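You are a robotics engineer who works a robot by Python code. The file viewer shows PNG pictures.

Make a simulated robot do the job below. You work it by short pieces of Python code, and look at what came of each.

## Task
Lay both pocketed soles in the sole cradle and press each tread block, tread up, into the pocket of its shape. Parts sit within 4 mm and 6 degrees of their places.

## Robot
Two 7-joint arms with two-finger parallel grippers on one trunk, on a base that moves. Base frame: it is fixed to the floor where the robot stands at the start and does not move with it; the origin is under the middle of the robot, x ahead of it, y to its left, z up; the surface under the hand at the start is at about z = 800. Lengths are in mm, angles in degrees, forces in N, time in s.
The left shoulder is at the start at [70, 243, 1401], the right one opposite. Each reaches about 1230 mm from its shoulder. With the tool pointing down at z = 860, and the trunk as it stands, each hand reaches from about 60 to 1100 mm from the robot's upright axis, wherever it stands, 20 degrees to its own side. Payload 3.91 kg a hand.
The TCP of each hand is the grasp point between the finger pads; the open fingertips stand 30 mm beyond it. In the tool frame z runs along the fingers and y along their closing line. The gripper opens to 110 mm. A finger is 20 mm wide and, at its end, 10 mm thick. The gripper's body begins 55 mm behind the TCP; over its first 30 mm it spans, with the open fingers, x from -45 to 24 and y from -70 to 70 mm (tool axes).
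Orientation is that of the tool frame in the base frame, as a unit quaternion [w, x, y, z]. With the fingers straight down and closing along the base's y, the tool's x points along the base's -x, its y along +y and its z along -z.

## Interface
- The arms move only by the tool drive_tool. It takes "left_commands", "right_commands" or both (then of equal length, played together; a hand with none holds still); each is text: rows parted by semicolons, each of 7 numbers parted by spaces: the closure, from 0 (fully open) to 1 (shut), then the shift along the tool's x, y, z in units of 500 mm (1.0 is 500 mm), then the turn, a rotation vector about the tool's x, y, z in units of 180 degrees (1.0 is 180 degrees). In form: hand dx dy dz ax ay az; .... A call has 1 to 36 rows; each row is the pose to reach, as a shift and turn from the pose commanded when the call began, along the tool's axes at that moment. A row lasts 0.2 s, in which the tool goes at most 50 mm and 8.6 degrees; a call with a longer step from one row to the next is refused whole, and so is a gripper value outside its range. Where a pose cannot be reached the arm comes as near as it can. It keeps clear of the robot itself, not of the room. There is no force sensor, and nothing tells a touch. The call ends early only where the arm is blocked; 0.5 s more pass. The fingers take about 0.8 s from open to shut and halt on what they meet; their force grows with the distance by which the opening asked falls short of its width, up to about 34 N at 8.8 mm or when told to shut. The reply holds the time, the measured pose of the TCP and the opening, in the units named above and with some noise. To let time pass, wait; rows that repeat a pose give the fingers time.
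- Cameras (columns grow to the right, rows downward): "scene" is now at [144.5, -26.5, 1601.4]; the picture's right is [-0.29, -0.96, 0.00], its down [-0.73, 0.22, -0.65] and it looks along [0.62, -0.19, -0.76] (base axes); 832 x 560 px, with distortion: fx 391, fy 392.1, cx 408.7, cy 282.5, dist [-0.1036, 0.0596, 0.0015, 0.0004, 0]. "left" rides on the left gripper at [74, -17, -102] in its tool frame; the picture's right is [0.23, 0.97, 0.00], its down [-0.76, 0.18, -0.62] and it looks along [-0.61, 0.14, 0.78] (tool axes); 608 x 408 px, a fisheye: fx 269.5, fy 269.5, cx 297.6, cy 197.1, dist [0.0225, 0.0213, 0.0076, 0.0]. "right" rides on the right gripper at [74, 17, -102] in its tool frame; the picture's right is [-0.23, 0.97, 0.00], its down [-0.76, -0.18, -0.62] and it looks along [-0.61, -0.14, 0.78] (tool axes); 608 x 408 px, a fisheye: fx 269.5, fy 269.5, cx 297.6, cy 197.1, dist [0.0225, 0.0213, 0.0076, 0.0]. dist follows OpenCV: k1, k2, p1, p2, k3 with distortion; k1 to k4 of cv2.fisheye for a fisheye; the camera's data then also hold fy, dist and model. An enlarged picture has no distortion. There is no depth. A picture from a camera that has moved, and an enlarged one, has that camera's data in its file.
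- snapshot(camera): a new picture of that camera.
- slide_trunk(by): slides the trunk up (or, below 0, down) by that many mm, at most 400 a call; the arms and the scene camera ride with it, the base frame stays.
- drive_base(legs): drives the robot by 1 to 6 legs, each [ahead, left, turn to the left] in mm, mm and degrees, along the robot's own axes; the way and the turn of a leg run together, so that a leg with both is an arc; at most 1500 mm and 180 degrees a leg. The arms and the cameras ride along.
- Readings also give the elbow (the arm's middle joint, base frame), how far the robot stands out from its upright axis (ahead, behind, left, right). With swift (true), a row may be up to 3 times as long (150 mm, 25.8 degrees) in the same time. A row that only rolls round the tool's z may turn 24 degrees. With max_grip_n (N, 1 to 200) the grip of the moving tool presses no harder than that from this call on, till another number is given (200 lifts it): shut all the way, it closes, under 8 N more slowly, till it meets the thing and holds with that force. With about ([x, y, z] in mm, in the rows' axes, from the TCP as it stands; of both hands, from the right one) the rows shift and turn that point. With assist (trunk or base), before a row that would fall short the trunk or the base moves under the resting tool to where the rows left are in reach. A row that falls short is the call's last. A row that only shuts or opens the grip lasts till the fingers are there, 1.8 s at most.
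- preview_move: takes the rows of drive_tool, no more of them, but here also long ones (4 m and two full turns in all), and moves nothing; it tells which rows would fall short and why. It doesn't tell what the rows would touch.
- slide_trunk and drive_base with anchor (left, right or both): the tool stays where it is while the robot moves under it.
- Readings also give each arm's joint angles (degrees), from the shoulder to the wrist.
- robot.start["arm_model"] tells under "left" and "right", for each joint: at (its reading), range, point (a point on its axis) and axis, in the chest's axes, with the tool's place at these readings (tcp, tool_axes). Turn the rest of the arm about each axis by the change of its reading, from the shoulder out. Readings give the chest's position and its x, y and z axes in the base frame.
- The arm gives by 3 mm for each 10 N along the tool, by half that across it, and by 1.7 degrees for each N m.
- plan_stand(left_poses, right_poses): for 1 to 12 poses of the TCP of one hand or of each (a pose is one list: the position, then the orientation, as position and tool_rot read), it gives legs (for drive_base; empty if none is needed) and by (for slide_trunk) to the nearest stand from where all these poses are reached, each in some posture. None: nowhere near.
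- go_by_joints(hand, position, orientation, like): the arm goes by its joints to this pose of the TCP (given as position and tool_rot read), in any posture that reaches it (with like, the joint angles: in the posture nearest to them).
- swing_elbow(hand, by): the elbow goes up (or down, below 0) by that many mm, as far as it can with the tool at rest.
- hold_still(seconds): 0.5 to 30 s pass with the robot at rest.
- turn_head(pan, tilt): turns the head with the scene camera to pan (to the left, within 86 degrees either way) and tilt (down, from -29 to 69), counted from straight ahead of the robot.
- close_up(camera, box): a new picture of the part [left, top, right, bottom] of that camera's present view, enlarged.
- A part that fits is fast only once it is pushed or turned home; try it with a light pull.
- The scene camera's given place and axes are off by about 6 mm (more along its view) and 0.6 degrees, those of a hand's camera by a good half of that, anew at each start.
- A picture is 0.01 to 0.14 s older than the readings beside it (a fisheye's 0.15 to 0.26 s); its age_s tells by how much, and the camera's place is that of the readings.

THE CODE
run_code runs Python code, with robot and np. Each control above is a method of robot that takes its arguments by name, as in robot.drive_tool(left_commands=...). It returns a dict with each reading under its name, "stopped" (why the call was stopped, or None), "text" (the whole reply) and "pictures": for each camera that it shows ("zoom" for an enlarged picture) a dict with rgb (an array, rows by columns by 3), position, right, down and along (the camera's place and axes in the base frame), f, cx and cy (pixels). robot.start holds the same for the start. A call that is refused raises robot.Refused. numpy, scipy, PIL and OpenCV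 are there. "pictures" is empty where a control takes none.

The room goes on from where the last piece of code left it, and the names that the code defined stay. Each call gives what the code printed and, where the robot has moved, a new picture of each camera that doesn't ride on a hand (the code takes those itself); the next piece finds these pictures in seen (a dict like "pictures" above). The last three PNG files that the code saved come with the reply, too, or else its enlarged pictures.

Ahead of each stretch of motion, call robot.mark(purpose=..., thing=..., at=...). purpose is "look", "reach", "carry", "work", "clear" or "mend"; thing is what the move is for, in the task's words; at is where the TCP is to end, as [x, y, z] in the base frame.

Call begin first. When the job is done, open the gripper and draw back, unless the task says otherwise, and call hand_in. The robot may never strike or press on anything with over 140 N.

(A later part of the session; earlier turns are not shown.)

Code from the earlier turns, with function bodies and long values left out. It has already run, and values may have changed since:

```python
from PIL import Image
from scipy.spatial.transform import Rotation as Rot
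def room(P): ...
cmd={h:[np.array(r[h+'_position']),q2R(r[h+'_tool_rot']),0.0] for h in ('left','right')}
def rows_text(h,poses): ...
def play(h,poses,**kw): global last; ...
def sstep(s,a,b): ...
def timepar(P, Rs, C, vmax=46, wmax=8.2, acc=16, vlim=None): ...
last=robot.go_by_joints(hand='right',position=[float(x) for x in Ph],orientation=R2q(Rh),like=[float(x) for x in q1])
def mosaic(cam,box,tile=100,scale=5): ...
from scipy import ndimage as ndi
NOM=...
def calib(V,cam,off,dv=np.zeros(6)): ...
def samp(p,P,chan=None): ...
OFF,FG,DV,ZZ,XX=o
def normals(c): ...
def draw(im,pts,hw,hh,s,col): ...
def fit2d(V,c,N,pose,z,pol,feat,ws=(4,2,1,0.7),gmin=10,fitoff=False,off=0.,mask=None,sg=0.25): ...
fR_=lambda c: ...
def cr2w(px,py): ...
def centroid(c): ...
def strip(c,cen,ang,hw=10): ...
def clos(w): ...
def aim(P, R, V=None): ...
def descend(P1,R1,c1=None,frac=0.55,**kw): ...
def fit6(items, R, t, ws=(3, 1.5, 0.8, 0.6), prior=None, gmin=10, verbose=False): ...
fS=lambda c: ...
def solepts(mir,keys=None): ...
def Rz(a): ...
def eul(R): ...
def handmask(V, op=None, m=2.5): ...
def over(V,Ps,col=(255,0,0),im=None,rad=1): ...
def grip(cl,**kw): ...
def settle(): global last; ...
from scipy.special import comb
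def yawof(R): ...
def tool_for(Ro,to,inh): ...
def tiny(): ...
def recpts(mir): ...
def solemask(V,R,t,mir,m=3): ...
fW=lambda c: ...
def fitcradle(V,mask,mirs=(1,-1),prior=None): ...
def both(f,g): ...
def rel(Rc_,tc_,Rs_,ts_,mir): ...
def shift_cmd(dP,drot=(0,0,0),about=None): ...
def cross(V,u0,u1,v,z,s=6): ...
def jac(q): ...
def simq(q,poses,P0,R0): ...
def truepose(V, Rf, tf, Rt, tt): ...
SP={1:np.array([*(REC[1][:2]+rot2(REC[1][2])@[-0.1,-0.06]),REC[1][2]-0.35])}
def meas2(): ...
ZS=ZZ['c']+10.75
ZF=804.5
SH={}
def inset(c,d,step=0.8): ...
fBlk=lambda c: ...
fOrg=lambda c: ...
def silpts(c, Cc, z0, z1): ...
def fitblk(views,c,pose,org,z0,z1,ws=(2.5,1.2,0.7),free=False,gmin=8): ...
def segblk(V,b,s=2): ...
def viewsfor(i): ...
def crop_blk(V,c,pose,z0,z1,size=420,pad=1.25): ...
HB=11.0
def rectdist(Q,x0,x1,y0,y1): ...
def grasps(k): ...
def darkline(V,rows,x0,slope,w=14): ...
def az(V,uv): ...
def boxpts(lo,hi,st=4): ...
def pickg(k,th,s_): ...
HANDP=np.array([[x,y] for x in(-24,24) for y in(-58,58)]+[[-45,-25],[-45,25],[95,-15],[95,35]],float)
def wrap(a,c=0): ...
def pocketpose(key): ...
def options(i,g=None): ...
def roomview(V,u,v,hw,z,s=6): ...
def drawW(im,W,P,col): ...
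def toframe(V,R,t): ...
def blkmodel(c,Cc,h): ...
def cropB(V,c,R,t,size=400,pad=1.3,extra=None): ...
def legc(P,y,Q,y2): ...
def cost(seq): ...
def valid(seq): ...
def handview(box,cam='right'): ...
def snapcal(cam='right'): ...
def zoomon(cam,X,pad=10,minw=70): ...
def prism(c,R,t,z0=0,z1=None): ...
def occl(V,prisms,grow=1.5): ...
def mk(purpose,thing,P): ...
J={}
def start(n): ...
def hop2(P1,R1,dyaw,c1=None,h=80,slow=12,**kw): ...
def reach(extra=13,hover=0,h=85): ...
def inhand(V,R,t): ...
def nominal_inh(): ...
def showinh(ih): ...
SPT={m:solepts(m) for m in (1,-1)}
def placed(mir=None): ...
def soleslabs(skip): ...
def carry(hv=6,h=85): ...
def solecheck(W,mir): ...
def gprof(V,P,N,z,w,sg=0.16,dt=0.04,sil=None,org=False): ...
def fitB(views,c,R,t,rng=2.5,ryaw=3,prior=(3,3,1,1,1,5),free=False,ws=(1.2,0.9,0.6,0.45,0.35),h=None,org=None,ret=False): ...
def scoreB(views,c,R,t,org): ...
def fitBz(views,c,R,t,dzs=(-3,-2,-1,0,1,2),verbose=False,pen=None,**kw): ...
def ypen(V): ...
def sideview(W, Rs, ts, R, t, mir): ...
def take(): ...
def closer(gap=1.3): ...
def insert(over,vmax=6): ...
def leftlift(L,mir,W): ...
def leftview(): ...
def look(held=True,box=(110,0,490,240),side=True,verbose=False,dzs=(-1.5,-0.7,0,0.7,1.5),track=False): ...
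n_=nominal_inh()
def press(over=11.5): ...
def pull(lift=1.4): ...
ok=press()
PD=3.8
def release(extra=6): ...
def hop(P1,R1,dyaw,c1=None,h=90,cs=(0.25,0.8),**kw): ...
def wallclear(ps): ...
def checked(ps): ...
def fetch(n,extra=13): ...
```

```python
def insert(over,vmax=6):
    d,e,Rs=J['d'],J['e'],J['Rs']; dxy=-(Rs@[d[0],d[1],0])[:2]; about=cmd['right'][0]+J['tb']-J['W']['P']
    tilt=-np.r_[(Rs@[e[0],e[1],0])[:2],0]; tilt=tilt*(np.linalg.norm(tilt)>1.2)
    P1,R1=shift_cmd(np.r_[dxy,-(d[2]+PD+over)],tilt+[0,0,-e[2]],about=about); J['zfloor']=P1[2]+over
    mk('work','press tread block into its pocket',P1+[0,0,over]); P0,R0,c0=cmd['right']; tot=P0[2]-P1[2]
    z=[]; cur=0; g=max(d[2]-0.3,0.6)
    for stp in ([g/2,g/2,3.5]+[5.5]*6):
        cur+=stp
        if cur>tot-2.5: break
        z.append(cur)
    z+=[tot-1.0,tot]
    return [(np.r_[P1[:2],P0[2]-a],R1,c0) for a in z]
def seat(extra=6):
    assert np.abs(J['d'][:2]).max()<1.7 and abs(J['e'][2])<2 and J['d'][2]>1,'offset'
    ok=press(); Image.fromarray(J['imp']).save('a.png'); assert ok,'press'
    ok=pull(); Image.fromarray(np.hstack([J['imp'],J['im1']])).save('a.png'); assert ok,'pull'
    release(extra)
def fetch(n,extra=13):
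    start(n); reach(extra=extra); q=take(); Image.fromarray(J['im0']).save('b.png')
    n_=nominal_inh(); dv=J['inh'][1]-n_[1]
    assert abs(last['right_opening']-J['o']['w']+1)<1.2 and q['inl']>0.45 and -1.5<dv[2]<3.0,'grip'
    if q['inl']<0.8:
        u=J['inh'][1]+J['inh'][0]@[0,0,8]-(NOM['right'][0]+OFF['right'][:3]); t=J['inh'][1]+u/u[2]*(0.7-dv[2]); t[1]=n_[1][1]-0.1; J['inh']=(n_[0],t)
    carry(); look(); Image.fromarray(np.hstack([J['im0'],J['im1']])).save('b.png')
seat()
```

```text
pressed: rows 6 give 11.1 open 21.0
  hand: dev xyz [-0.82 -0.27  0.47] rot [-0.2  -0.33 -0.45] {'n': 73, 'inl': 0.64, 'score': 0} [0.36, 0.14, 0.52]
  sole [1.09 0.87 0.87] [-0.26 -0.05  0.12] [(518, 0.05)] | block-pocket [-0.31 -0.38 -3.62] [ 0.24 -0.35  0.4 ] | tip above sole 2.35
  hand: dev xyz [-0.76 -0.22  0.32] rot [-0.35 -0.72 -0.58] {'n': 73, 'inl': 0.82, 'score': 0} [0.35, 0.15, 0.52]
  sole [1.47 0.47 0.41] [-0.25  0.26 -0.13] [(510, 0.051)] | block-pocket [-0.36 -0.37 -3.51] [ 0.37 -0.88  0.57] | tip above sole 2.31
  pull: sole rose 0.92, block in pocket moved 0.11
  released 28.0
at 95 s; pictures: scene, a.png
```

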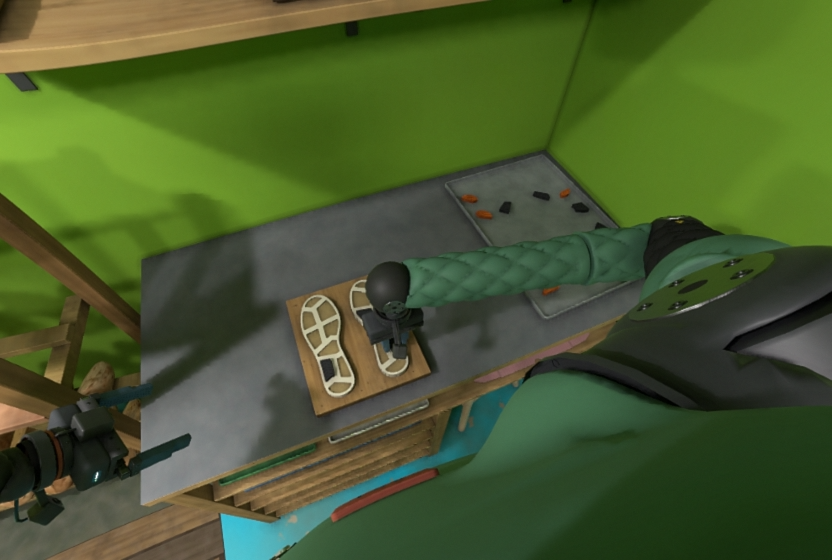

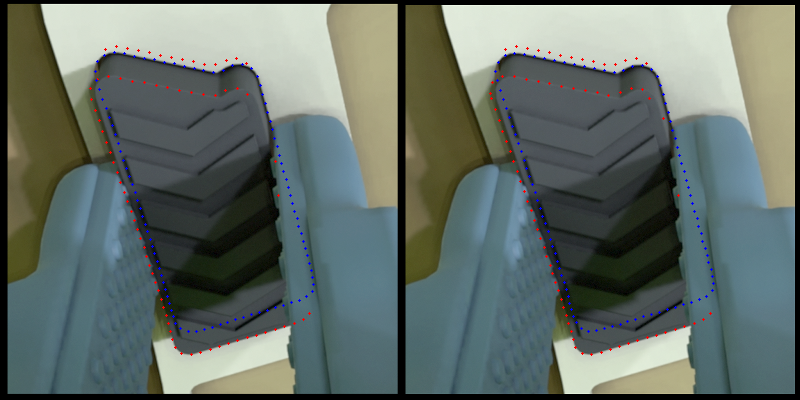

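```python
fetch(3)
```

```text
--- 3 block 11 ('Al', 1) pick -94 place 53 w 46.2
rows 20 right t 100.0 P [766.0, -658.6, 836.7] err [ 0.7   0.01 -2.4 ] rpy [ -0.25   0.23 -93.81] rerr [0.25 0.23 0.07] open 59.0 q [12.0, 89.5, -55.9, 79.8, 99.1, -46.8, 80.3] elb [ 511. -447. 1370.]
open 45.5 w 46.2 dev xyz [ 1.79 -0.09 -3.11] rot [ 0.06 -0.13  0.03] z 804.58 {'n': 201, 'inl': 0.89, 'score': 0.582}
Traceback (most recent call last):
  File "code64", line 1, in <module>
    fetch(3)
    ~~~~~^^^
  File "code63", line 21, in fetch
    assert abs(last['right_opening']-J['o']['w']+1)<1.2 and q['inl']>0.45 and -1.5<dv[2]<3.0,'grip'
           ^^^^^^^^^^^^^^^^^^^^^^^^^^^^^^^^^^^^^^^^^^^^^^^^^^^^^^^^^^^^^^^^^^^^^^^^^^^^^^^^^
AssertionError: grip
at 101 s; pictures: scene, b.png
```

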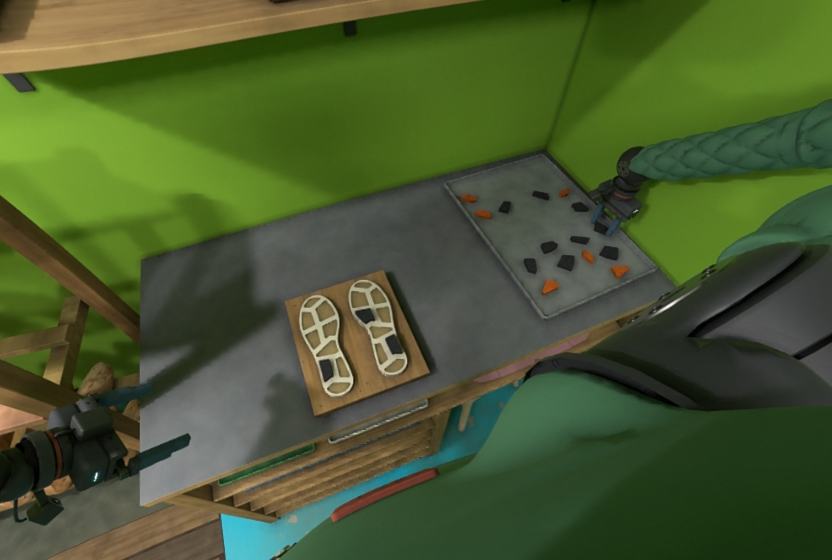

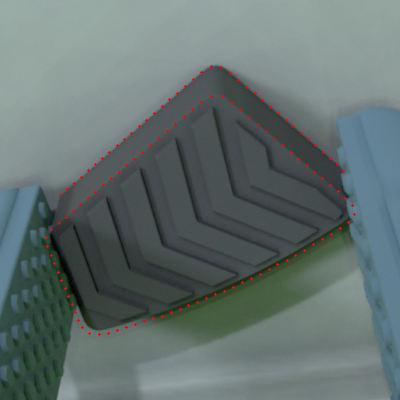

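```python
n_=nominal_inh(); V=snapcal(); R,t=V['R']@n_[0],V['P']+V['R']@n_[1]; V=zoomon('right',prism(J['c'],R,t),pad=14); R=Rz(eul(R)[2]); ims=[]
for dz in (-1,0,1,2,3):
    m=t+[0,0,8]; d=(m-V['position']); d/=abs(d[2]); R1,t1,q=fitB([(V,handmask(V,m=1.0),1)],J['c'],R,t-d*dz,rng=2,ryaw=2,prior=(5,5,1,.2,.2,5),ws=(0.6,.45,.35))
    print(dz,showinh(inhand(V,R1,t1)),q['inl'],round(scoreB([(V,handmask(V,m=1.0),1)],J['c'],R1,t1,False),3))
    if dz==1: ims.append(cropB(V,J['c'],R1,t1,size=640,pad=1.15))
Zs=zoomon('scene',prism(J['c'],R,t),pad=12,minw=50); b=J['b']
tips=np.array([[x,y,30] for x in np.arange(-10,10.1,2) for y in (-32.7,-22.7,22.7,32.7)])@cmd['right'][1].T+cmd['right'][0]
ims.append(cropB(Zs,J['c'],Rz(b['pose'][2]),np.r_[b['pose'][:2]-[0.6,-1.3],ZF],size=640,pad=1.9,extra=tips-[0.6,-1.3,0])); Image.fromarray(np.hstack(ims)).save('a.png')
```

```text
-1 dev xyz [ 0.74 -0.33 -0.24] rot [ 0.03 -0.11 -0.05] 0.84 0.596
0 dev xyz [ 0.79 -0.31 -0.39] rot [ 0.02 -0.11  0.  ] 0.87 0.597
1 dev xyz [ 0.84 -0.3  -0.51] rot [ 0.01 -0.1   0.02] 0.88 0.598
2 dev xyz [ 1.75 -0.09 -3.02] rot [ 0.04 -0.13 -0.03] 0.92 0.619
3 dev xyz [ 1.79 -0.08 -3.11] rot [ 0.04 -0.12 -0.01] 0.92 0.619
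at 101 s; pictures: a.png
```

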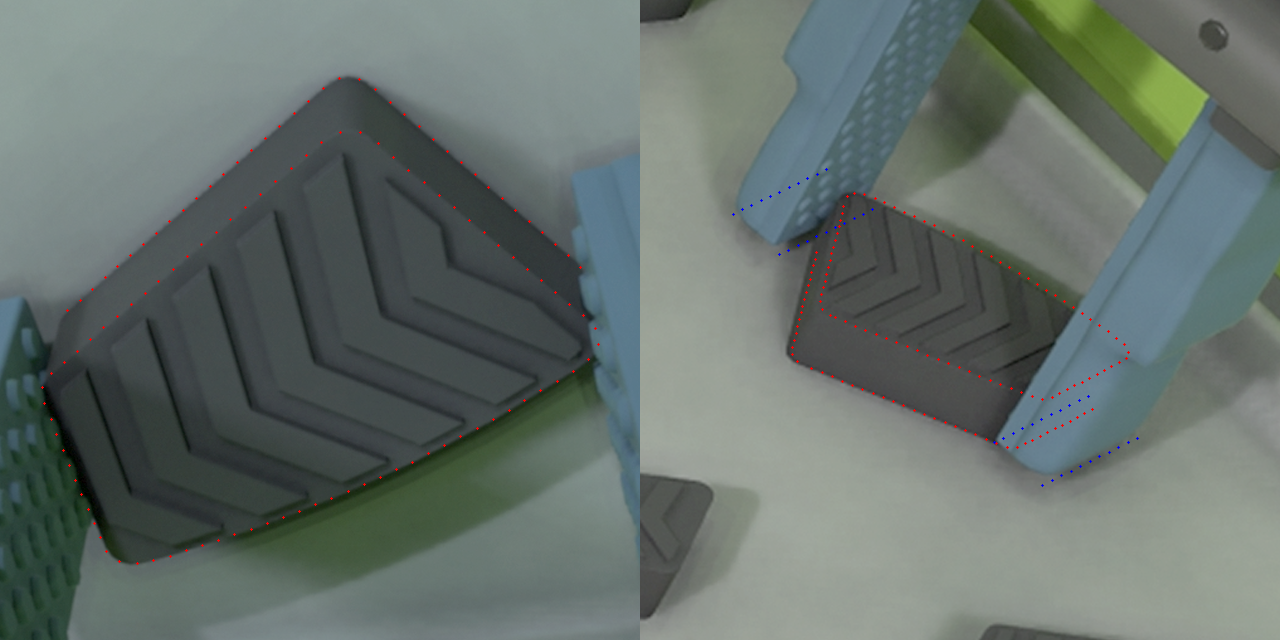

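```python
def measure_take():
    n_=nominal_inh(); V=snapcal(); R,t=V['R']@n_[0],V['P']+V['R']@n_[1]
    V=zoomon('right',prism(J['c'],R,t),pad=14); R=Rz(eul(R)[2]); yp=ypen(V); pen=lambda R1,t1:yp(R1,t1)*0.5+0.01*(inhand(V,R1,t1)[1][2]-n_[1][2]-0.4)**2
    R,t,q=fitBz([(V,handmask(V,m=1.0),1)],J['c'],R,t,dzs=(-2.5,-1.7,-.8,0,.8),rng=2.5,ryaw=2.5,prior=(5,5,.7,.2,.2,5),pen=pen,ws=(0.7,.5,.35)); J['inh']=inhand(V,R,t)
    print('open',last['right_opening'],'w',round(J['o']['w'],1),showinh(J['inh']),'z',round(t[2],2),{k:q[k] for k in('n','inl','score')}); J['im0']=cropB(V,J['c'],R,t); J['q0']=q
    return q
def take():
    mk('reach','tread block',cmd['right'][0]); grip(1.0); return measure_take()
measure_take(); assert J['inh'][1][2]-nominal_inh()[1][2]>-1.2
carry(); look(); Image.fromarray(np.hstack([J['im0'],J['im1']])).save('b.png')
```

```text
open 45.5 w 46.2 dev xyz [ 0.83 -0.3  -0.47] rot [ 0.02 -0.08  0.02] z 801.94 {'n': 202, 'inl': 0.87, 'score': 0.557}
rows 23 right t 107.4 P [926.1, 158.8, 874.8] err [-0.91 -0.12  0.6 ] rpy [ 0.1  -0.05 52.72] rerr [ 0.1   0.05 -0.14] open 45.5 q [42.2, 36.9, -70.3, 111.5, 51.3, -91.9, 14.3] elb [ 739. -149. 1073.]
  hand: dev xyz [ 0.51 -0.3   0.08] rot [ 0.05 -0.38  0.02] {'n': 302, 'inl': 0.49, 'score': 0.382} [0.12, 0.13, 0.21]
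  sole [0.01 1.11 0.85] [-0.2  -0.04  0.41] [(1009, 0.048)] | block-pocket [ 0.2  -0.85  5.47] [ 0.68 -0.08 -0.55] | tip above sole 11.05
at 107 s; pictures: scene, b.png
```

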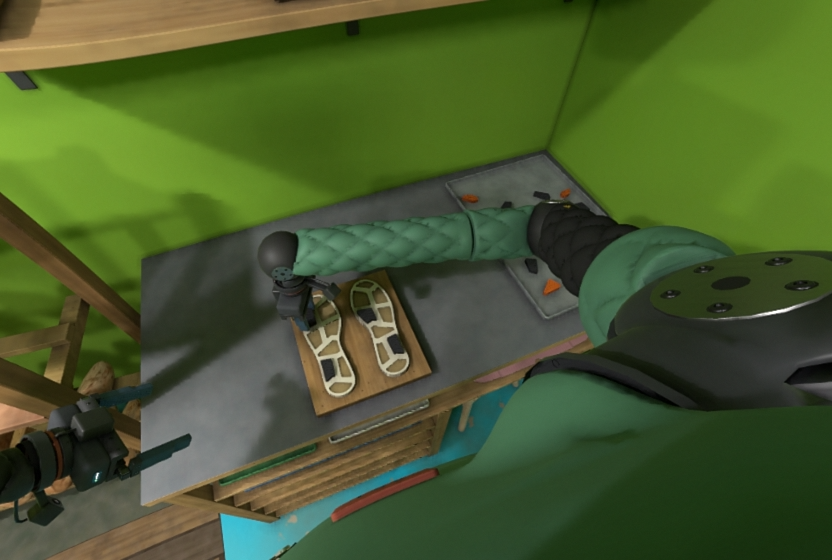

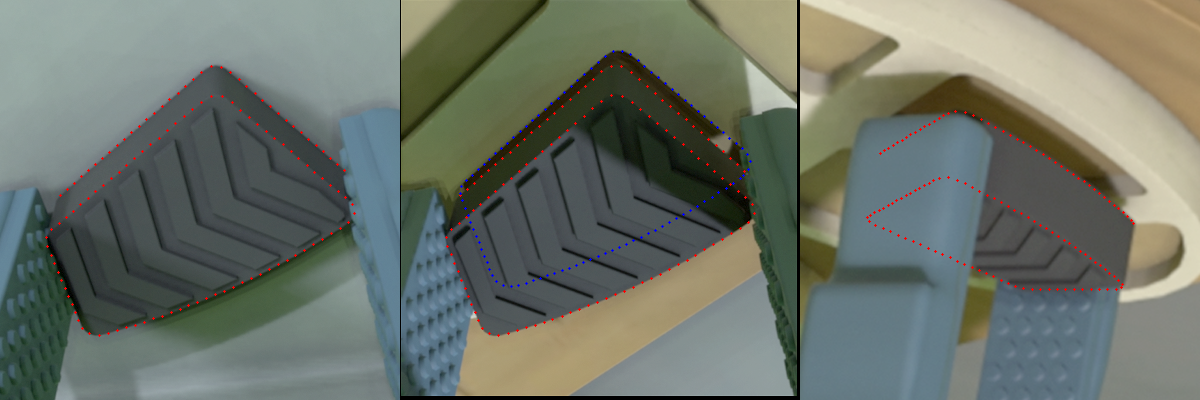

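```python
seat(); fetch(4)
```

```text
pressed: rows 6 give 9.7 open 45.5
  hand: dev xyz [ 0.48 -0.37  0.2 ] rot [ 0.11 -0.28  0.11] {'n': 130, 'inl': 0.95, 'score': 0} [0.23, 0.2, 0.36]
  sole [ 1.29  0.16 -0.6 ] [-0.18 -0.09  0.44] [(955, 0.047)] | block-pocket [ 0.23  0.07 -3.95] [ 0.56 -0.23 -0.15] | tip above sole 1.76
  hand: dev xyz [ 0.44 -0.41  0.19] rot [ 0.17 -0.21  0.17] {'n': 130, 'inl': 0.91, 'score': 0} [0.23, 0.2, 0.36]
  sole [ 1.05  0.1  -0.4 ] [-0.35 -0.07  0.46] [(927, 0.048)] | block-pocket [ 0.12  0.04 -3.88] [ 0.66 -0.24 -0.22] | tip above sole 1.81
  pull: sole rose 0.12, block in pocket moved 0.06
Traceback (most recent call last):
  File "code67", line 1, in <module>
    seat(); fetch(4)
    ~~~~^^
  File "code63", line 16, in seat
    ok=pull(); Image.fromarray(np.hstack([J['imp'],J['im1']])).save('a.png'); assert ok,'pull'
                                                                                     ^^
AssertionError: pull
at 111 s; pictures: scene, a.png
```

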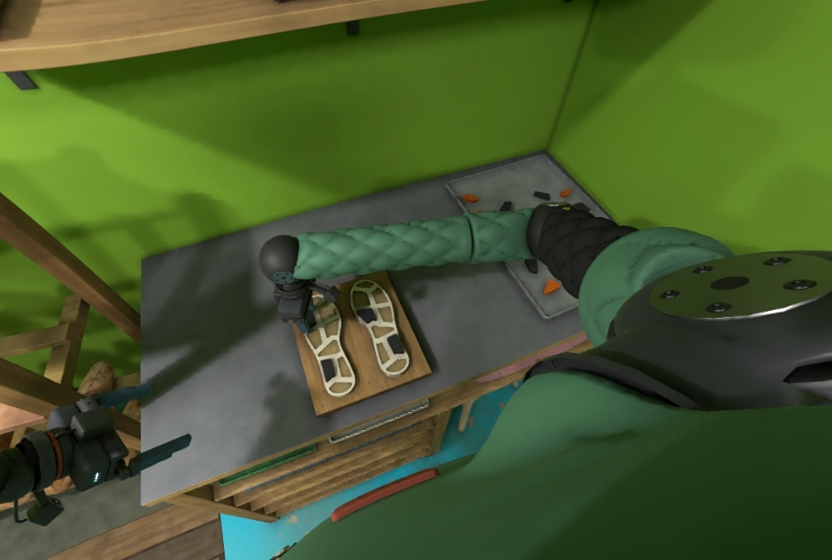

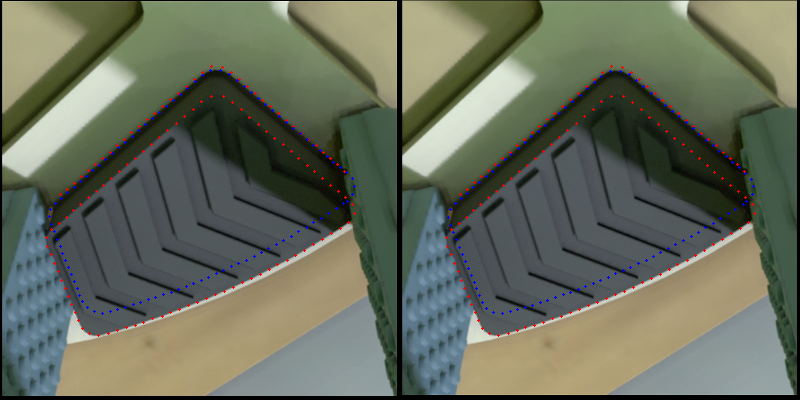

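```python
def pullcheck():
    settle(); look(side=False,track=True); J['lift']=leftlift(leftview(),J['key'][1],J['W'])-J['z0']
    J['rel']=J['d'][2]-J['dp'][2]; print('  pull: sole rose %.2f, block in pocket moved %.2f'%(J['lift'],J['rel'])); return J['lift']>0.5 and J['rel']<0.4
def pullmore(dz=1.3):
    P1,R1=shift_cmd([0,0,dz]); mk('work','light pull on the tread block',P1); play('right',[(P1,R1,cmd['right'][2])]); return pullcheck()
def pull(lift=2.1):
    P,R,c0=cmd['right']; slip=J['inh2'][1][2]-J['inhp'][1][2]
    z=0.85*(J['zfloor']-0.9+slip)+0.15*(last['right_position'][2]-J['rb'])+lift; P1=np.r_[P[:2],z]; mk('work','light pull on the tread block',P1)
    play('right',descend(P1,R,vmax=6,acc=5)); ok=pullcheck()
    if not ok and J['lift']<=0.5 and J['rel']<0.4: ok=pullmore()
    return ok
assert pullmore(); release(); fetch(4)
```

```text
hand: dev xyz [ 0.43 -0.4   0.11] rot [ 0.23 -0.23  0.22] {'n': 130, 'inl': 0.9, 'score': 0} [0.23, 0.2, 0.36]
  sole [ 0.78 -0.05  1.29] [-0.56 -0.3   0.5 ] [(928, 0.049)] | block-pocket [ 0.14  0.06 -3.82] [ 0.68 -0.22 -0.3 ] | tip above sole 1.80
  pull: sole rose 0.56, block in pocket moved 0.12
  released 52.5
--- 4 block 5 ('T', -1) pick -93 place 50 w 18.1
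rows 23 right t 118.2 P [926.4, -677.7, 840.1] err [ 0.54 -0.05  1.  ] rpy [  0.08   0.08 -93.24] rerr [ 0.08 -0.08  0.08] open 31.4 q [24.4, 70.4, -41.4, 59.4, 82.0, -67.5, 74.9] elb [ 582. -390. 1231.]
open 16.9 w 18.1 dev xyz [ 0.66 -0.03  0.21] rot [ 0.07 -0.15  0.19] z 804.18 {'n': 73, 'inl': 0.88, 'score': 0.673}
rows 22 right t 124.8 P [943.7, 4.5, 875.0] err [0.28 0.76 0.12] rpy [ 0.06 -0.15 50.16] rerr [ 0.15 -0.06  0.07] open 17.2 q [37.7, 49.8, -62.9, 112.1, 55.0, -86.9, 4.8] elb [ 692. -256. 1114.]
  hand: dev xyz [ 0.42 -0.1   1.01] rot [-0.43  0.26  0.66] {'n': 133, 'inl': 0.69, 'score': 0.527} [0.15, 0.17, 0.27]
  sole [2.28 0.21 0.14] [-0.14 -0.12 -0.05] [(713, 0.049)] | block-pocket [-1.02  0.39  4.94] [ 0.24  0.67 -0.28] | tip above sole 11.44
at 125 s; pictures: scene, b.png
```

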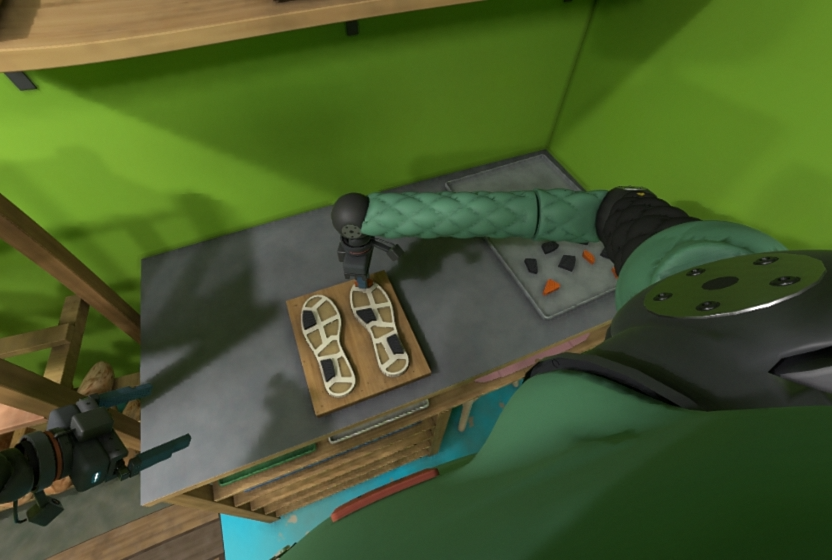

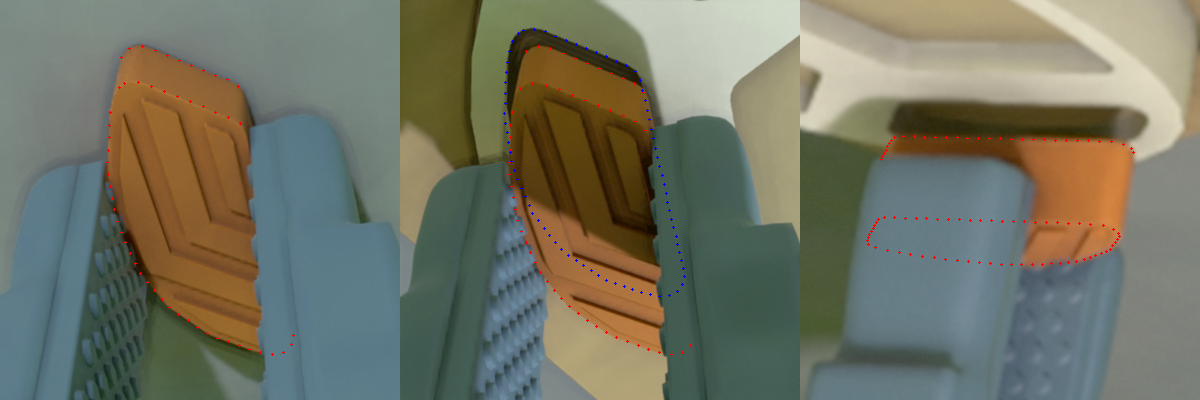

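```python
seat(); fetch(5)
```

```text
pressed: rows 6 give 13.0 open 17.2
  hand: dev xyz [ 0.41 -0.12  1.01] rot [-0.62  0.39  0.36] {'n': 52, 'inl': 0.94, 'score': 0} [0.31, 0.21, 0.55]
  sole [0.14 0.25 1.55] [-0.08  0.09 -0.01] [(630, 0.003)] | block-pocket [-0.02 -0.28 -3.78] [ 0.07  0.44 -0.03] | tip above sole 2.73
  hand: dev xyz [ 0.41 -0.16  0.93] rot [-0.51  0.27  0.33] {'n': 52, 'inl': 0.9, 'score': 0} [0.31, 0.21, 0.55]
  sole [ 2.03 -0.38  2.08] [-0.13 -0.25  0.04] [(677, 0.004)] | block-pocket [-0.08 -0.27 -3.74] [0.13 0.66 0.03] | tip above sole 2.69
  pull: sole rose 1.66, block in pocket moved 0.04
  released 24.2
--- 5 block 4 ('Cm', -1) pick 119 place 69 w 49.8
rows 19 right t 133.4 P [955.8, -608.8, 840.6] err [-1.37 -0.36  1.5 ] rpy [ -0.1   -0.06 118.66] rerr [ 0.1  -0.06 -0.06] open 62.9 q [36.9, 72.7, -60.8, 67.0, 85.4, -63.7, -127.4] elb [ 601. -391. 1257.]
open 49.8 w 49.8 dev xyz [-0.01 -0.08  0.22] rot [ 0.01  0.23 -0.12] z 804.64 {'n': 201, 'inl': 0.67, 'score': 0.458}
rows 20 right t 140.0 P [766.0, 58.9, 876.8] err [-0.74  0.04  1.43] rpy [-0.03  0.16 68.97] rerr [-0.16  0.03  0.07] open 49.3 q [29.4, 52.5, -68.0, 130.5, 45.2, -89.8, 1.7] elb [ 639. -283. 1095.]
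  hand: dev xyz [-0.25  0.    0.64] rot [-0.08 -0.27 -0.14] {'n': 365, 'inl': 0.41, 'score': 0.335} [0.09, 0.18, 0.29]
  sole [ 1.76 -0.89  0.64] [-0.07 -0.17  0.04] [(938, 0.048)] | block-pocket [-2.09  0.2   6.79] [0.22 0.22 0.21] | tip above sole 12.93
at 140 s; pictures: scene, a.png, b.png
```

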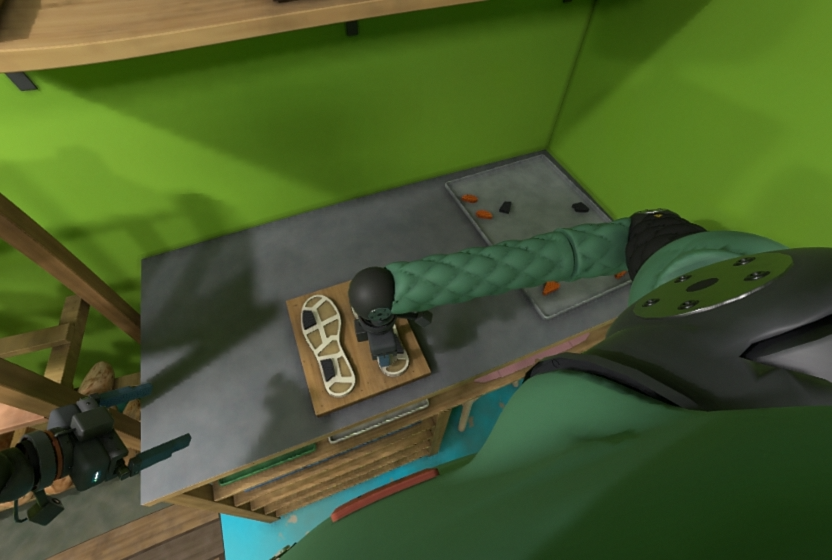

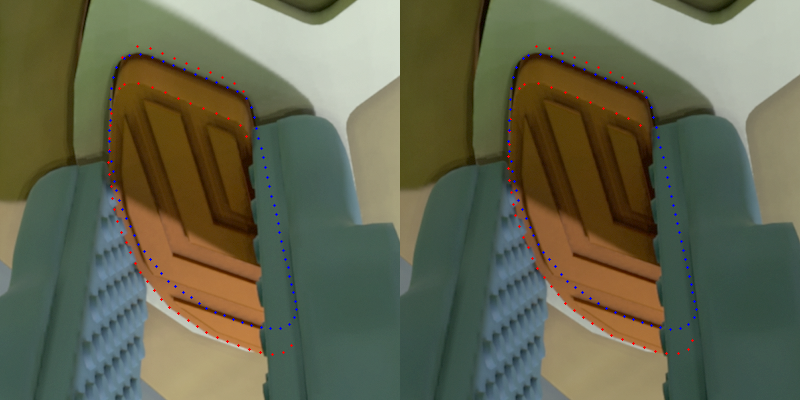

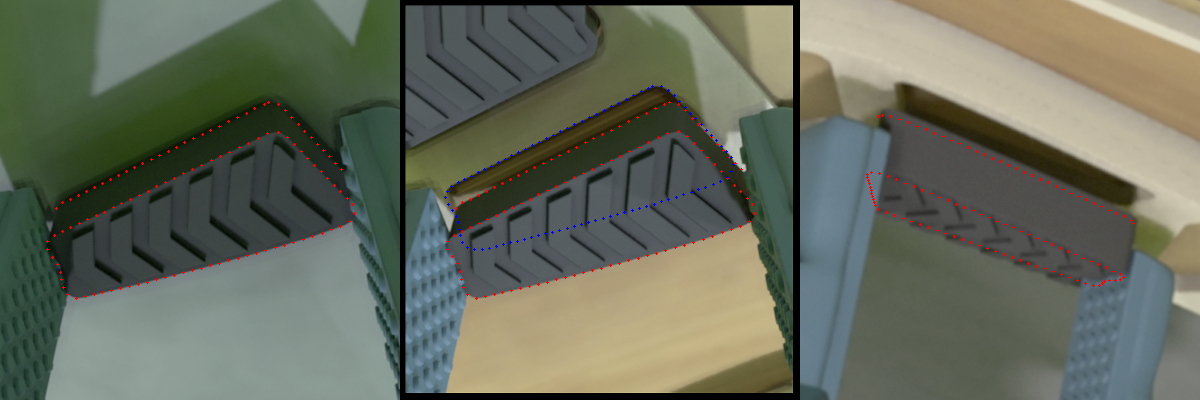

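```python
def refit(tilts=(-6,-3,0,3,6),dzs=(-2,-1,0,1),prior=(3,3,1.5,1.5,3,3),size=560):
    Z,L,W,Rs,ts=J['Z'],J['L'],J['W'],J['Rs'],J['ts']; above=lambda P:(P-ts)@Rs[:,2]>0.5
    lm=handmask({'R':W['R'],'P':W['P'],'position':L['position'],'open':W['open']},m=1.5); vw=[(Z,both(handmask(Z,m=1.0),above),1),(L,both(lm,above),0.6)]; res=[]
    for a in tilts:
        Q=Rot.from_rotvec(W['R'][:,1]*np.radians(a)).as_matrix(); m=J['tb']+[0,0,8]
        R,t,q=fitBz(vw,J['c'],Q@J['Rb'],m+Q@(J['tb']-m),dzs=dzs,rng=1.0,ryaw=1,prior=prior); res.append((q['score'],R,t,q)); print(a,showinh(inhand(W,R,t)),q['inl'],q['score'])
    s_,R,t,q=max(res,key=lambda x:x[0]); d=Rs.T@(t-J['tp']); e=eul(Rs.T@R); print('block-pocket',d,e)
    Image.fromarray(np.hstack([cropB(Z,J['c'],R,t,size=size,pad=1.15),cropB(L,J['c'],R,t,size=size,pad=1.25)])).save('a.png'); return R,t,d,e
def adopt(x): J['Rb'],J['tb'],J['d'],J['e']=x; J['inh2']=inhand(J['W'],x[0],x[1])
x=refit(size=700)
```

```text
-6 dev xyz [-0.33 -0.01  0.74] rot [ 0.05 -0.45 -0.04] 0.41 0.332
-3 dev xyz [ 1.73 -0.17 -2.14] rot [0.77 2.37 0.25] 0.52 0.354
0 dev xyz [ 1.74 -0.18 -2.14] rot [0.84 2.48 0.29] 0.51 0.392
3 dev xyz [ 1.74 -0.2  -2.14] rot [0.89 2.51 0.31] 0.51 0.391
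6 dev xyz [ 1.65 -0.35 -1.95] rot [-0.68  3.04 -0.62] 0.47 0.369
block-pocket [-2.23 -1.79  9.57] [-2.64 -0.25 -0.21]
at 140 s; pictures: a.png
```

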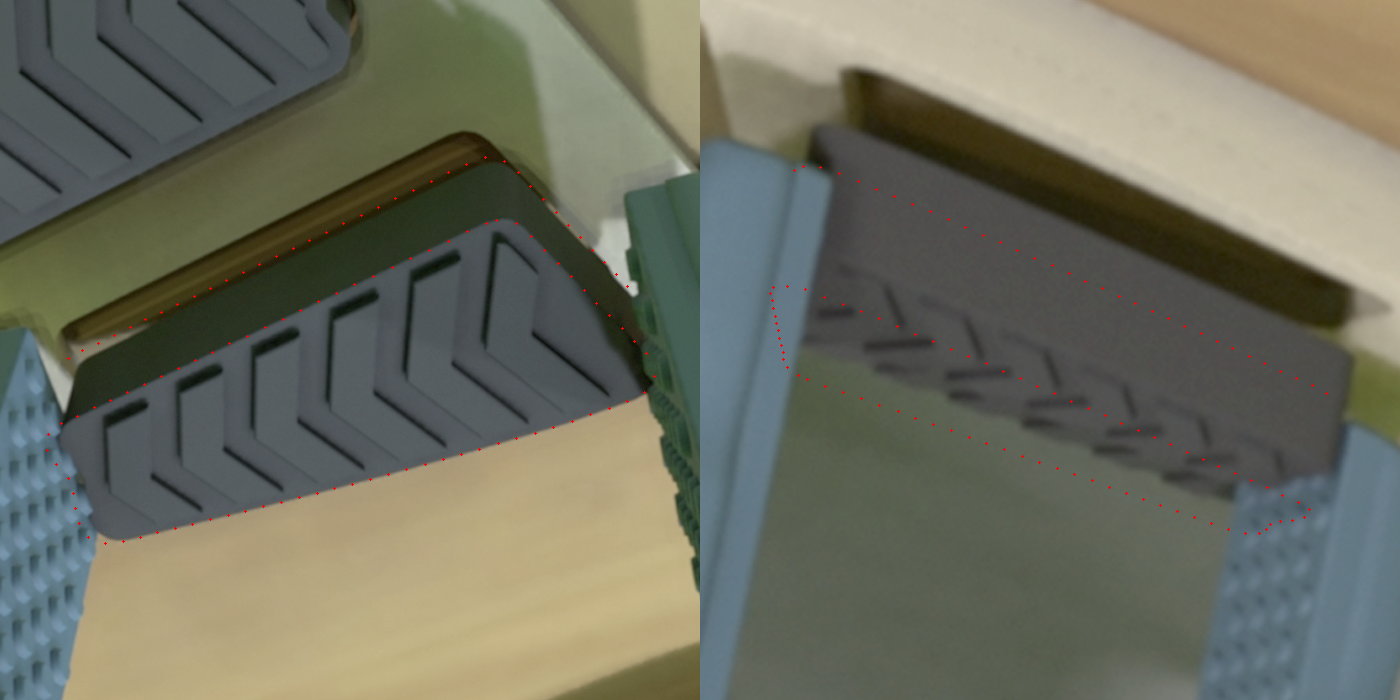

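```python
_gprof=gprof
def gprof(V,P,N,z,w,sg=0.16,dt=0.04,sil=None,org=False):
    if V.get('side'):
        t,g,ok=_gprof(V,P,N,z,w*2.5,sg=0.55,dt=0.1,sil=None); return t/2.5,g*2.5,ok&(np.asarray(z)==0)
    return _gprof(V,P,N,z,w,sg=sg,dt=dt,sil=sil,org=org)
def sidefoot(L,c,R,t,mask,w=2.5):
    # how far the block's foot, seen from the side, lies above the model's (mm), per point
    Vo=toframe(L,R,t); N=normals(c); dv=Vo['position'][:2]-c; dv/=np.linalg.norm(dv,axis=1)[:,None]; k=((N*dv).sum(1)>0.45)&mask(np.c_[c,0*c[:,0]+0.5]@R.T+t)&mask(np.c_[c,0*c[:,0]+2.0]@R.T+t)
    zs=np.arange(-w-1,w+1,0.05); P=np.dstack([np.repeat(c[k][:,None],len(zs),1),np.tile(zs,(k.sum(),1))]); col=np.sqrt(samp(Vo,P)+4)*16
    G=ndi.gaussian_filter1d(col,5,axis=1,order=1)/0.05; g=np.nan_to_num(np.linalg.norm(G,axis=2)); return zs,g,c[k],col
gprof=_gprof
Z,L,W,Rs,ts=J['Z'],J['L'],J['W'],J['Rs'],J['ts']
lm=handmask({'R':W['R'],'P':W['P'],'position':L['position'],'open':W['open']},m=1.5)
zs,g,ck,col=sidefoot(L,J['c'],J['Rb'],J['tb'],lm); print(len(ck)); print(list(zip(zs[::5].round(2).tolist(),g.mean(0)[::5].round().tolist())))
above=lambda P:(P-ts)@Rs[:,2]>0.5; vw=[(Z,both(handmask(Z,m=1.0),above),1)]; ims=[]
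for dz in (0,-0.7,-1.4,-2.1):
    m=J['tb']+[0,0,8]; d=(m-Z['position']); d/=abs(d[2]); R1,t1,q=fitB(vw,J['c'],J['Rb'],J['tb']-d*dz,rng=0.6,ryaw=1,prior=(3,3,.1,.6,.6,3),ws=(0.45,.35))
    zs,g,ck,col=sidefoot(L,J['c'],R1,t1,lm); print(dz,showinh(inhand(W,R1,t1)),q['inl'],round(scoreB(vw,J['c'],R1,t1,False),3),'foot',zs[20:-20][g.mean(0)[20:-20].argmax()].round(2),'bp',(Rs.T@(t1-J['tp'])).round(2))
    if dz==-1.4: ims=[cropB(Z,J['c'],R1,t1,size=700,pad=1.15),cropB(L,J['c'],R1,t1,size=700,pad=1.25)]
Image.fromarray(np.hstack(ims)).save('a.png')
```

```text
62
[(-3.5, 1.0), (-3.25, 8.0), (-3.0, 9.0), (-2.75, 8.0), (-2.5, 8.0), (-2.25, 10.0), (-2.0, 25.0), (-1.75, 51.0), (-1.5, 73.0), (-1.25, 73.0), (-1.0, 54.0), (-0.75, 29.0), (-0.5, 12.0), (-0.25, 4.0), (-0.0, 3.0), (0.25, 2.0), (0.5, 3.0), (0.75, 3.0), (1.0, 3.0), (1.25, 4.0), (1.5, 4.0), (1.75, 4.0), (2.0, 3.0), (2.25, 3.0), (2.5, 4.0), (2.75, 6.0), (3.0, 6.0), (3.25, 4.0)]
0 dev xyz [-0.25  0.    0.64] rot [-0.07 -0.29 -0.14] 0.73 0.642 foot -1.35 bp [-2.09  0.21  6.79]
-0.7 dev xyz [-0.65 -0.01  1.31] rot [ 0.03 -0.46 -0.  ] 0.72 0.636 foot -0.55 bp [-2.02  0.59  6.12]
-1.4 dev xyz [-1.1   0.09  2.01] rot [-0.17 -0.68 -0.21] 0.63 0.611 foot 0.25 bp [-2.05  1.06  5.42]
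-2.1 dev xyz [-1.53  0.18  2.73] rot [-0.15 -0.44 -0.29] 0.42 0.556 foot 1.2 bp [-2.06  1.5   4.7 ]
at 140 s; pictures: a.png
```

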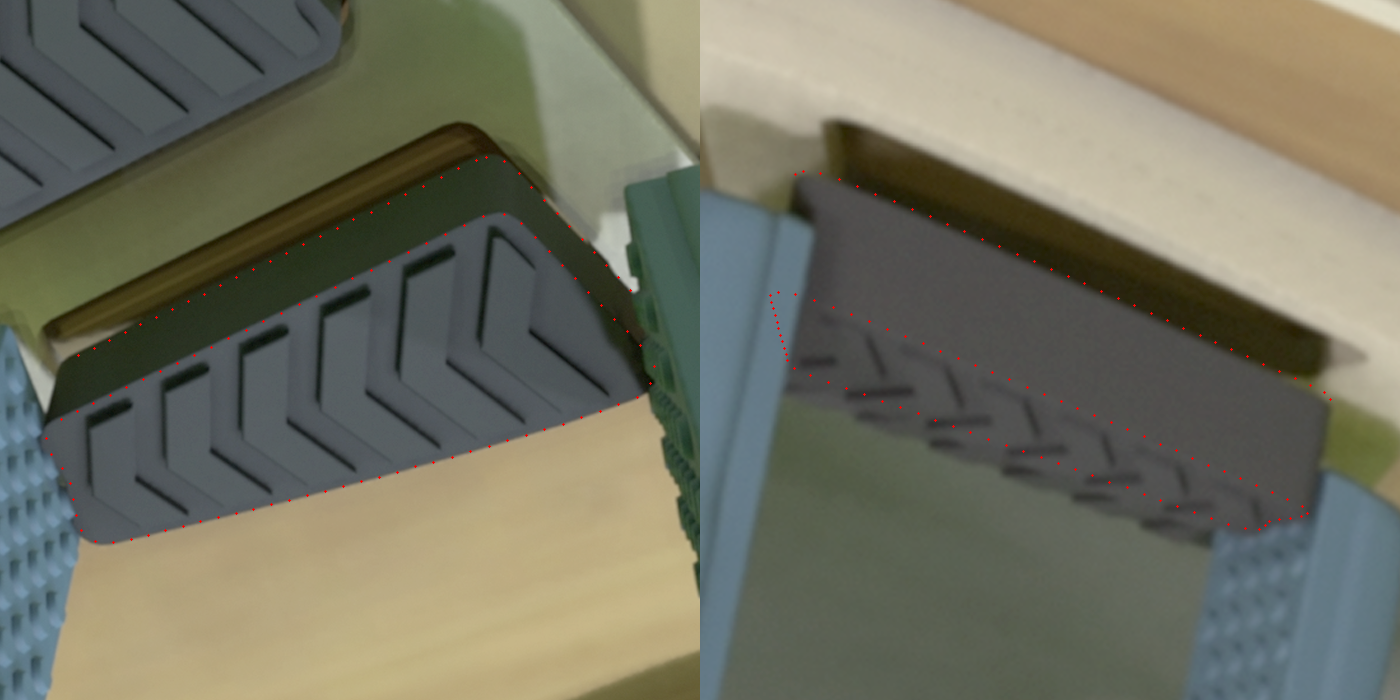

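```python
def footoff(L,c,R,t,lm):
    zs,g,ck,col=sidefoot(L,c,R,t,lm)
    if len(ck)<8: return None
    p=np.median(g,0); pk=[i for i in range(20,len(zs)-20) if p[i]>=p[i-1] and p[i]>p[i+1] and p[i]>max(18,0.2*p[20:-20].max())]
    return zs[pk[-1]] if pk else None
def look(held=True,box=(110,0,490,240),side=True,verbose=False,dzs=(-1.6,-0.8,0,0.8),track=False,again=False):
    mir=J['key'][1]; W=J['W'] if again else calib(mosaic('right',list(box),tile=127,scale=4),'right',OFF['right']); ih=J.get('inh2',J['inh'])
    R,t=(W['R']@ih[0],W['P']+W['R']@ih[1]); hm=handmask(W,m=1.5)
    om=occl(W,placed()+[(J['c'],R,t,0,HB+1.2)],2.0 if held else 2.5); cc,NN=SPT[mir]
    Rs,ts,qs=fit6([(W,cc,NN,0,1,fS,both(hm,om),1)],Rz(SP[mir][2]),np.r_[SP[mir][:2],ZS],prior=[3,3,2,.3,.3,1],gmin=15)
    tp=ts+Rs@np.r_[SH[J['key']][1],0]
    if not held: R,t=Rs.copy(),tp-Rs@[0,0,PD]
    Z=zoomon('right',prism(J['c'],R,t)); above=lambda P:(P-ts)@Rs[:,2]>0.5; vw=[(Z,both(handmask(Z,m=1.0),above),1)]; ims=[]
    if track: R,t,q=fitB(vw,J['c'],R,t,rng=0,prior=(.6,.3,.8 if not side else .15,.6,1.5,1),ws=(0.6,0.45,0.35)); q['score']=0
    else:
        yp=ypen(Z); n_=nominal_inh(); pen=lambda R1,t1:(yp(R1,t1)*0.5+0.008*(inhand(W,R1,t1)[1][2]-n_[1][2]-0.8)**2 if held else 0)
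        R,t,q=fitBz(vw,J['c'],R,t,dzs=dzs,rng=1.2,ryaw=1.5,prior=(3,3,.8,.6,.6,3),pen=pen,verbose=verbose,ws=(0.7,.5,.35))
    if side:
        L,lm,ql=sideview(W,Rs,ts,R,t,mir); J['L']=L; f=footoff(L,J['c'],R,t,lm); print('  side foot',None if f is None else round(f,2),end='')
        if f is not None and not track:
            m=t+[0,0,8]; dd=(m-Z['position']); dd/=abs(dd[2]); sc=q['score']
            R,t,q=fitB(vw,J['c'],R,t-dd*(0.65*f/1.1),rng=0.4,ryaw=.5,prior=(3,3,.1,.6,.6,3),ws=(0.45,.35)); q['score']=sc
        ims=[cropB(L,J['c'],R,t,size=400,pad=1.4)]
    d=Rs.T@(t-tp); e=eul(Rs.T@R); J.update(W=W,Z=Z,Rb=R,tb=t,Rs=Rs,ts=ts,tp=tp,d=d,e=e,q=q,qs=qs)
    if held: J['inh2']=inhand(W,R,t); print('  hand:',showinh(J['inh2']),{k:q[k] for k in('n','inl','score')})
    else: print('  free:',{k:q[k] for k in('n','inl')},q['sd'][:5])
    print('  sole',(ts-np.r_[SP[mir][:2],ZS]).round(2),(eul(Rs)-[0,0,SP[mir][2]]).round(2),qs,'| block-pocket',d.round(2),e.round(2),'| tip above sole %.2f'%((Rs.T@(W['P']-ts))[2]-30))
    pk=np.c_[SH[J['key']][0],np.zeros(len(SH[J['key']][0]))][::2]@Rs.T+tp
    J['im1']=np.hstack([cropB(Z,J['c'],R,t,size=400,pad=1.3,extra=pk)]+ims); return d,e
look(again=True); closer(2.0); look(track=True); Image.fromarray(J['im1']).save('a.png')
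```

```text
side foot -1.3  hand: dev xyz [-0.71  0.01  1.41] rot [ 0.04 -0.5   0.02] {'n': 199, 'inl': 0.72, 'score': 0.556}
  sole [ 1.76 -0.89  0.64] [-0.07 -0.17  0.04] [(938, 0.048)] | block-pocket [-2.02  0.66  6.02] [0.42 0.06 0.05] | tip above sole 12.93
  side foot -0.45  hand: dev xyz [-0.77  0.08  1.36] rot [-0.04 -0.78 -0.1 ] {'n': 198, 'inl': 0.69, 'score': 0}
  sole [ 1.9  -0.25  0.3 ] [-0.06 -0.16  0.07] [(872, 0.049)] | block-pocket [0.72 0.15 2.15] [0.71 0.09 0.18] | tip above sole 9.01
at 141 s; pictures: scene, a.png
```

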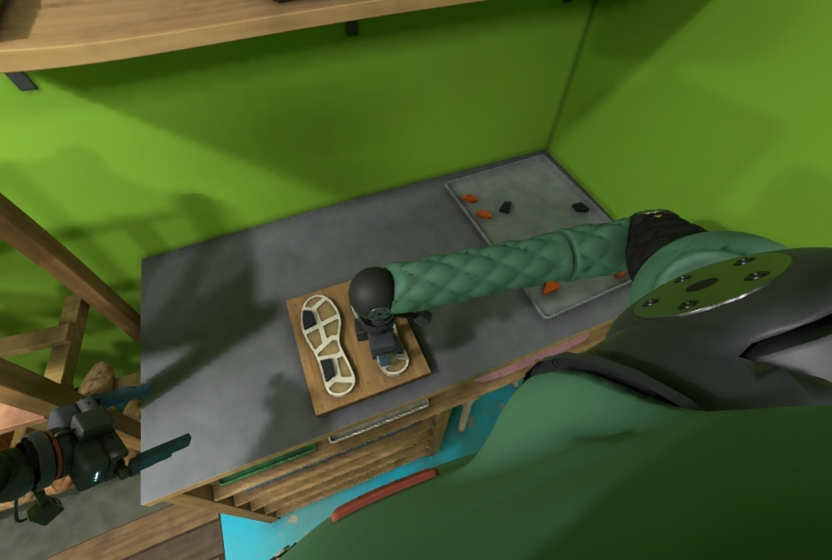

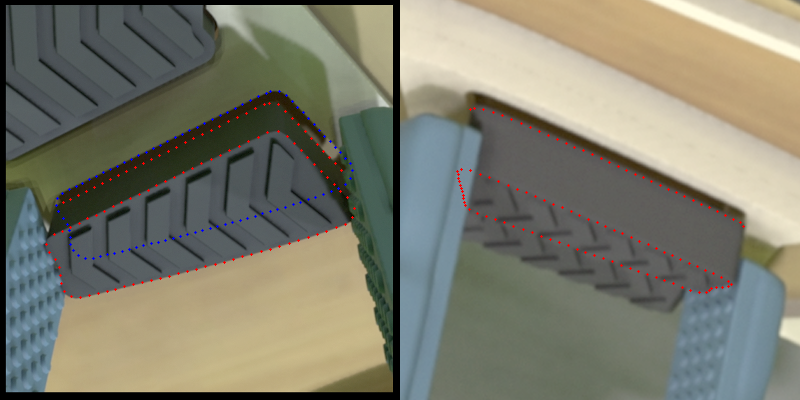

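```python
def fetch(n,extra=13):
    start(n); reach(extra=extra); q=take(); Image.fromarray(J['im0']).save('b.png')
    n_=nominal_inh(); dv=J['inh'][1]-n_[1]
    assert abs(last['right_opening']-J['o']['w']+0.7)<1.3 and q['inl']>0.45 and -1.3<dv[2]<3.0,'grip'
    if q['inl']<0.8:
        u=J['inh'][1]+J['inh'][0]@[0,0,8]-(NOM['right'][0]+OFF['right'][:3]); t=J['inh'][1]+u/u[2]*(1.0-dv[2]); t[1]=n_[1][1]-0.1; J['inh']=(n_[0],t)
    carry(); look(); Image.fromarray(np.hstack([J['im0'],J['im1']])).save('b.png')
def seat(extra=6):
    assert np.abs(J['d'][:2]).max()<1.7 and abs(J['e'][2])<2 and J['d'][2]>1,'offset'
    ok=press()
    if not ok: Image.fromarray(J['imp']).save('a.png')
    assert ok,'press'
    ok=pull()
    if not ok: Image.fromarray(np.hstack([J['imp'],J['im1']])).save('a.png')
    assert ok,'pull'
    release(extra)
seat(); fetch(6)
```

```text
pressed: rows 6 give 9.4 open 49.6
  hand: dev xyz [-0.8  -0.11  0.82] rot [ 0.12 -0.98  0.06] {'n': 129, 'inl': 0.98, 'score': 0}
  sole [ 2.18  0.09 -1.01] [-0.25 -0.21  0.12] [(678, 0.05)] | block-pocket [-0.    0.16 -3.78] [ 1.24 -0.16 -0.42] | tip above sole 2.54
  hand: dev xyz [-0.87 -0.19 -0.14] rot [ 0.35 -1.24  0.26] {'n': 129, 'inl': 0.96, 'score': 0}
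  sole [ 1.32 -0.63  2.13] [-0.19  0.18  0.12] [(669, 0.05)] | block-pocket [ 0.06  0.26 -3.83] [ 1.37 -0.47 -0.58] | tip above sole 1.52
  pull: sole rose 1.86, block in pocket moved -0.05
  released 55.8
--- 6 block 13 ('T', 1) pick 1 place 107 w 18.1
rows 19 right t 149.9 P [716.0, -547.3, 840.4] err [-0.6  -0.56  1.3 ] rpy [ 0.23 -0.23  1.49] rerr [ 0.23 -0.23  0.05] open 31.8 q [17.5, 94.8, -68.1, 97.8, 87.9, -39.1, 3.5] elb [ 494. -447. 1422.]
open 17.0 w 18.1 dev xyz [-0.24 -0.1   0.09] rot [ 0.24  0.05 -0.16] z 803.63 {'n': 72, 'inl': 0.88, 'score': 0.684}
rows 21 right t 156.4 P [966.3, 129.0, 875.3] err [-1.16  1.53  0.54] rpy [  0.02   0.16 107.25] rerr [-0.16 -0.02  0.06] open 17.0 q [44.3, 38.3, -70.2, 107.3, 53.5, -89.5, -44.6] elb [ 753. -159. 1097.]
  side foot -0.25  hand: dev xyz [-0.37 -0.19  0.4 ] rot [-0.07  0.09 -0.32] {'n': 72, 'inl': 0.96, 'score': 0.753}
  sole [ 0.07  0.8  -0.04] [-0.07 -0.02  0.58] [(757, 0.05)] | block-pocket [-0.06 -0.49  6.48] [-0.11  0.06 -0.32] | tip above sole 12.39
at 156 s; pictures: scene, b.png
```

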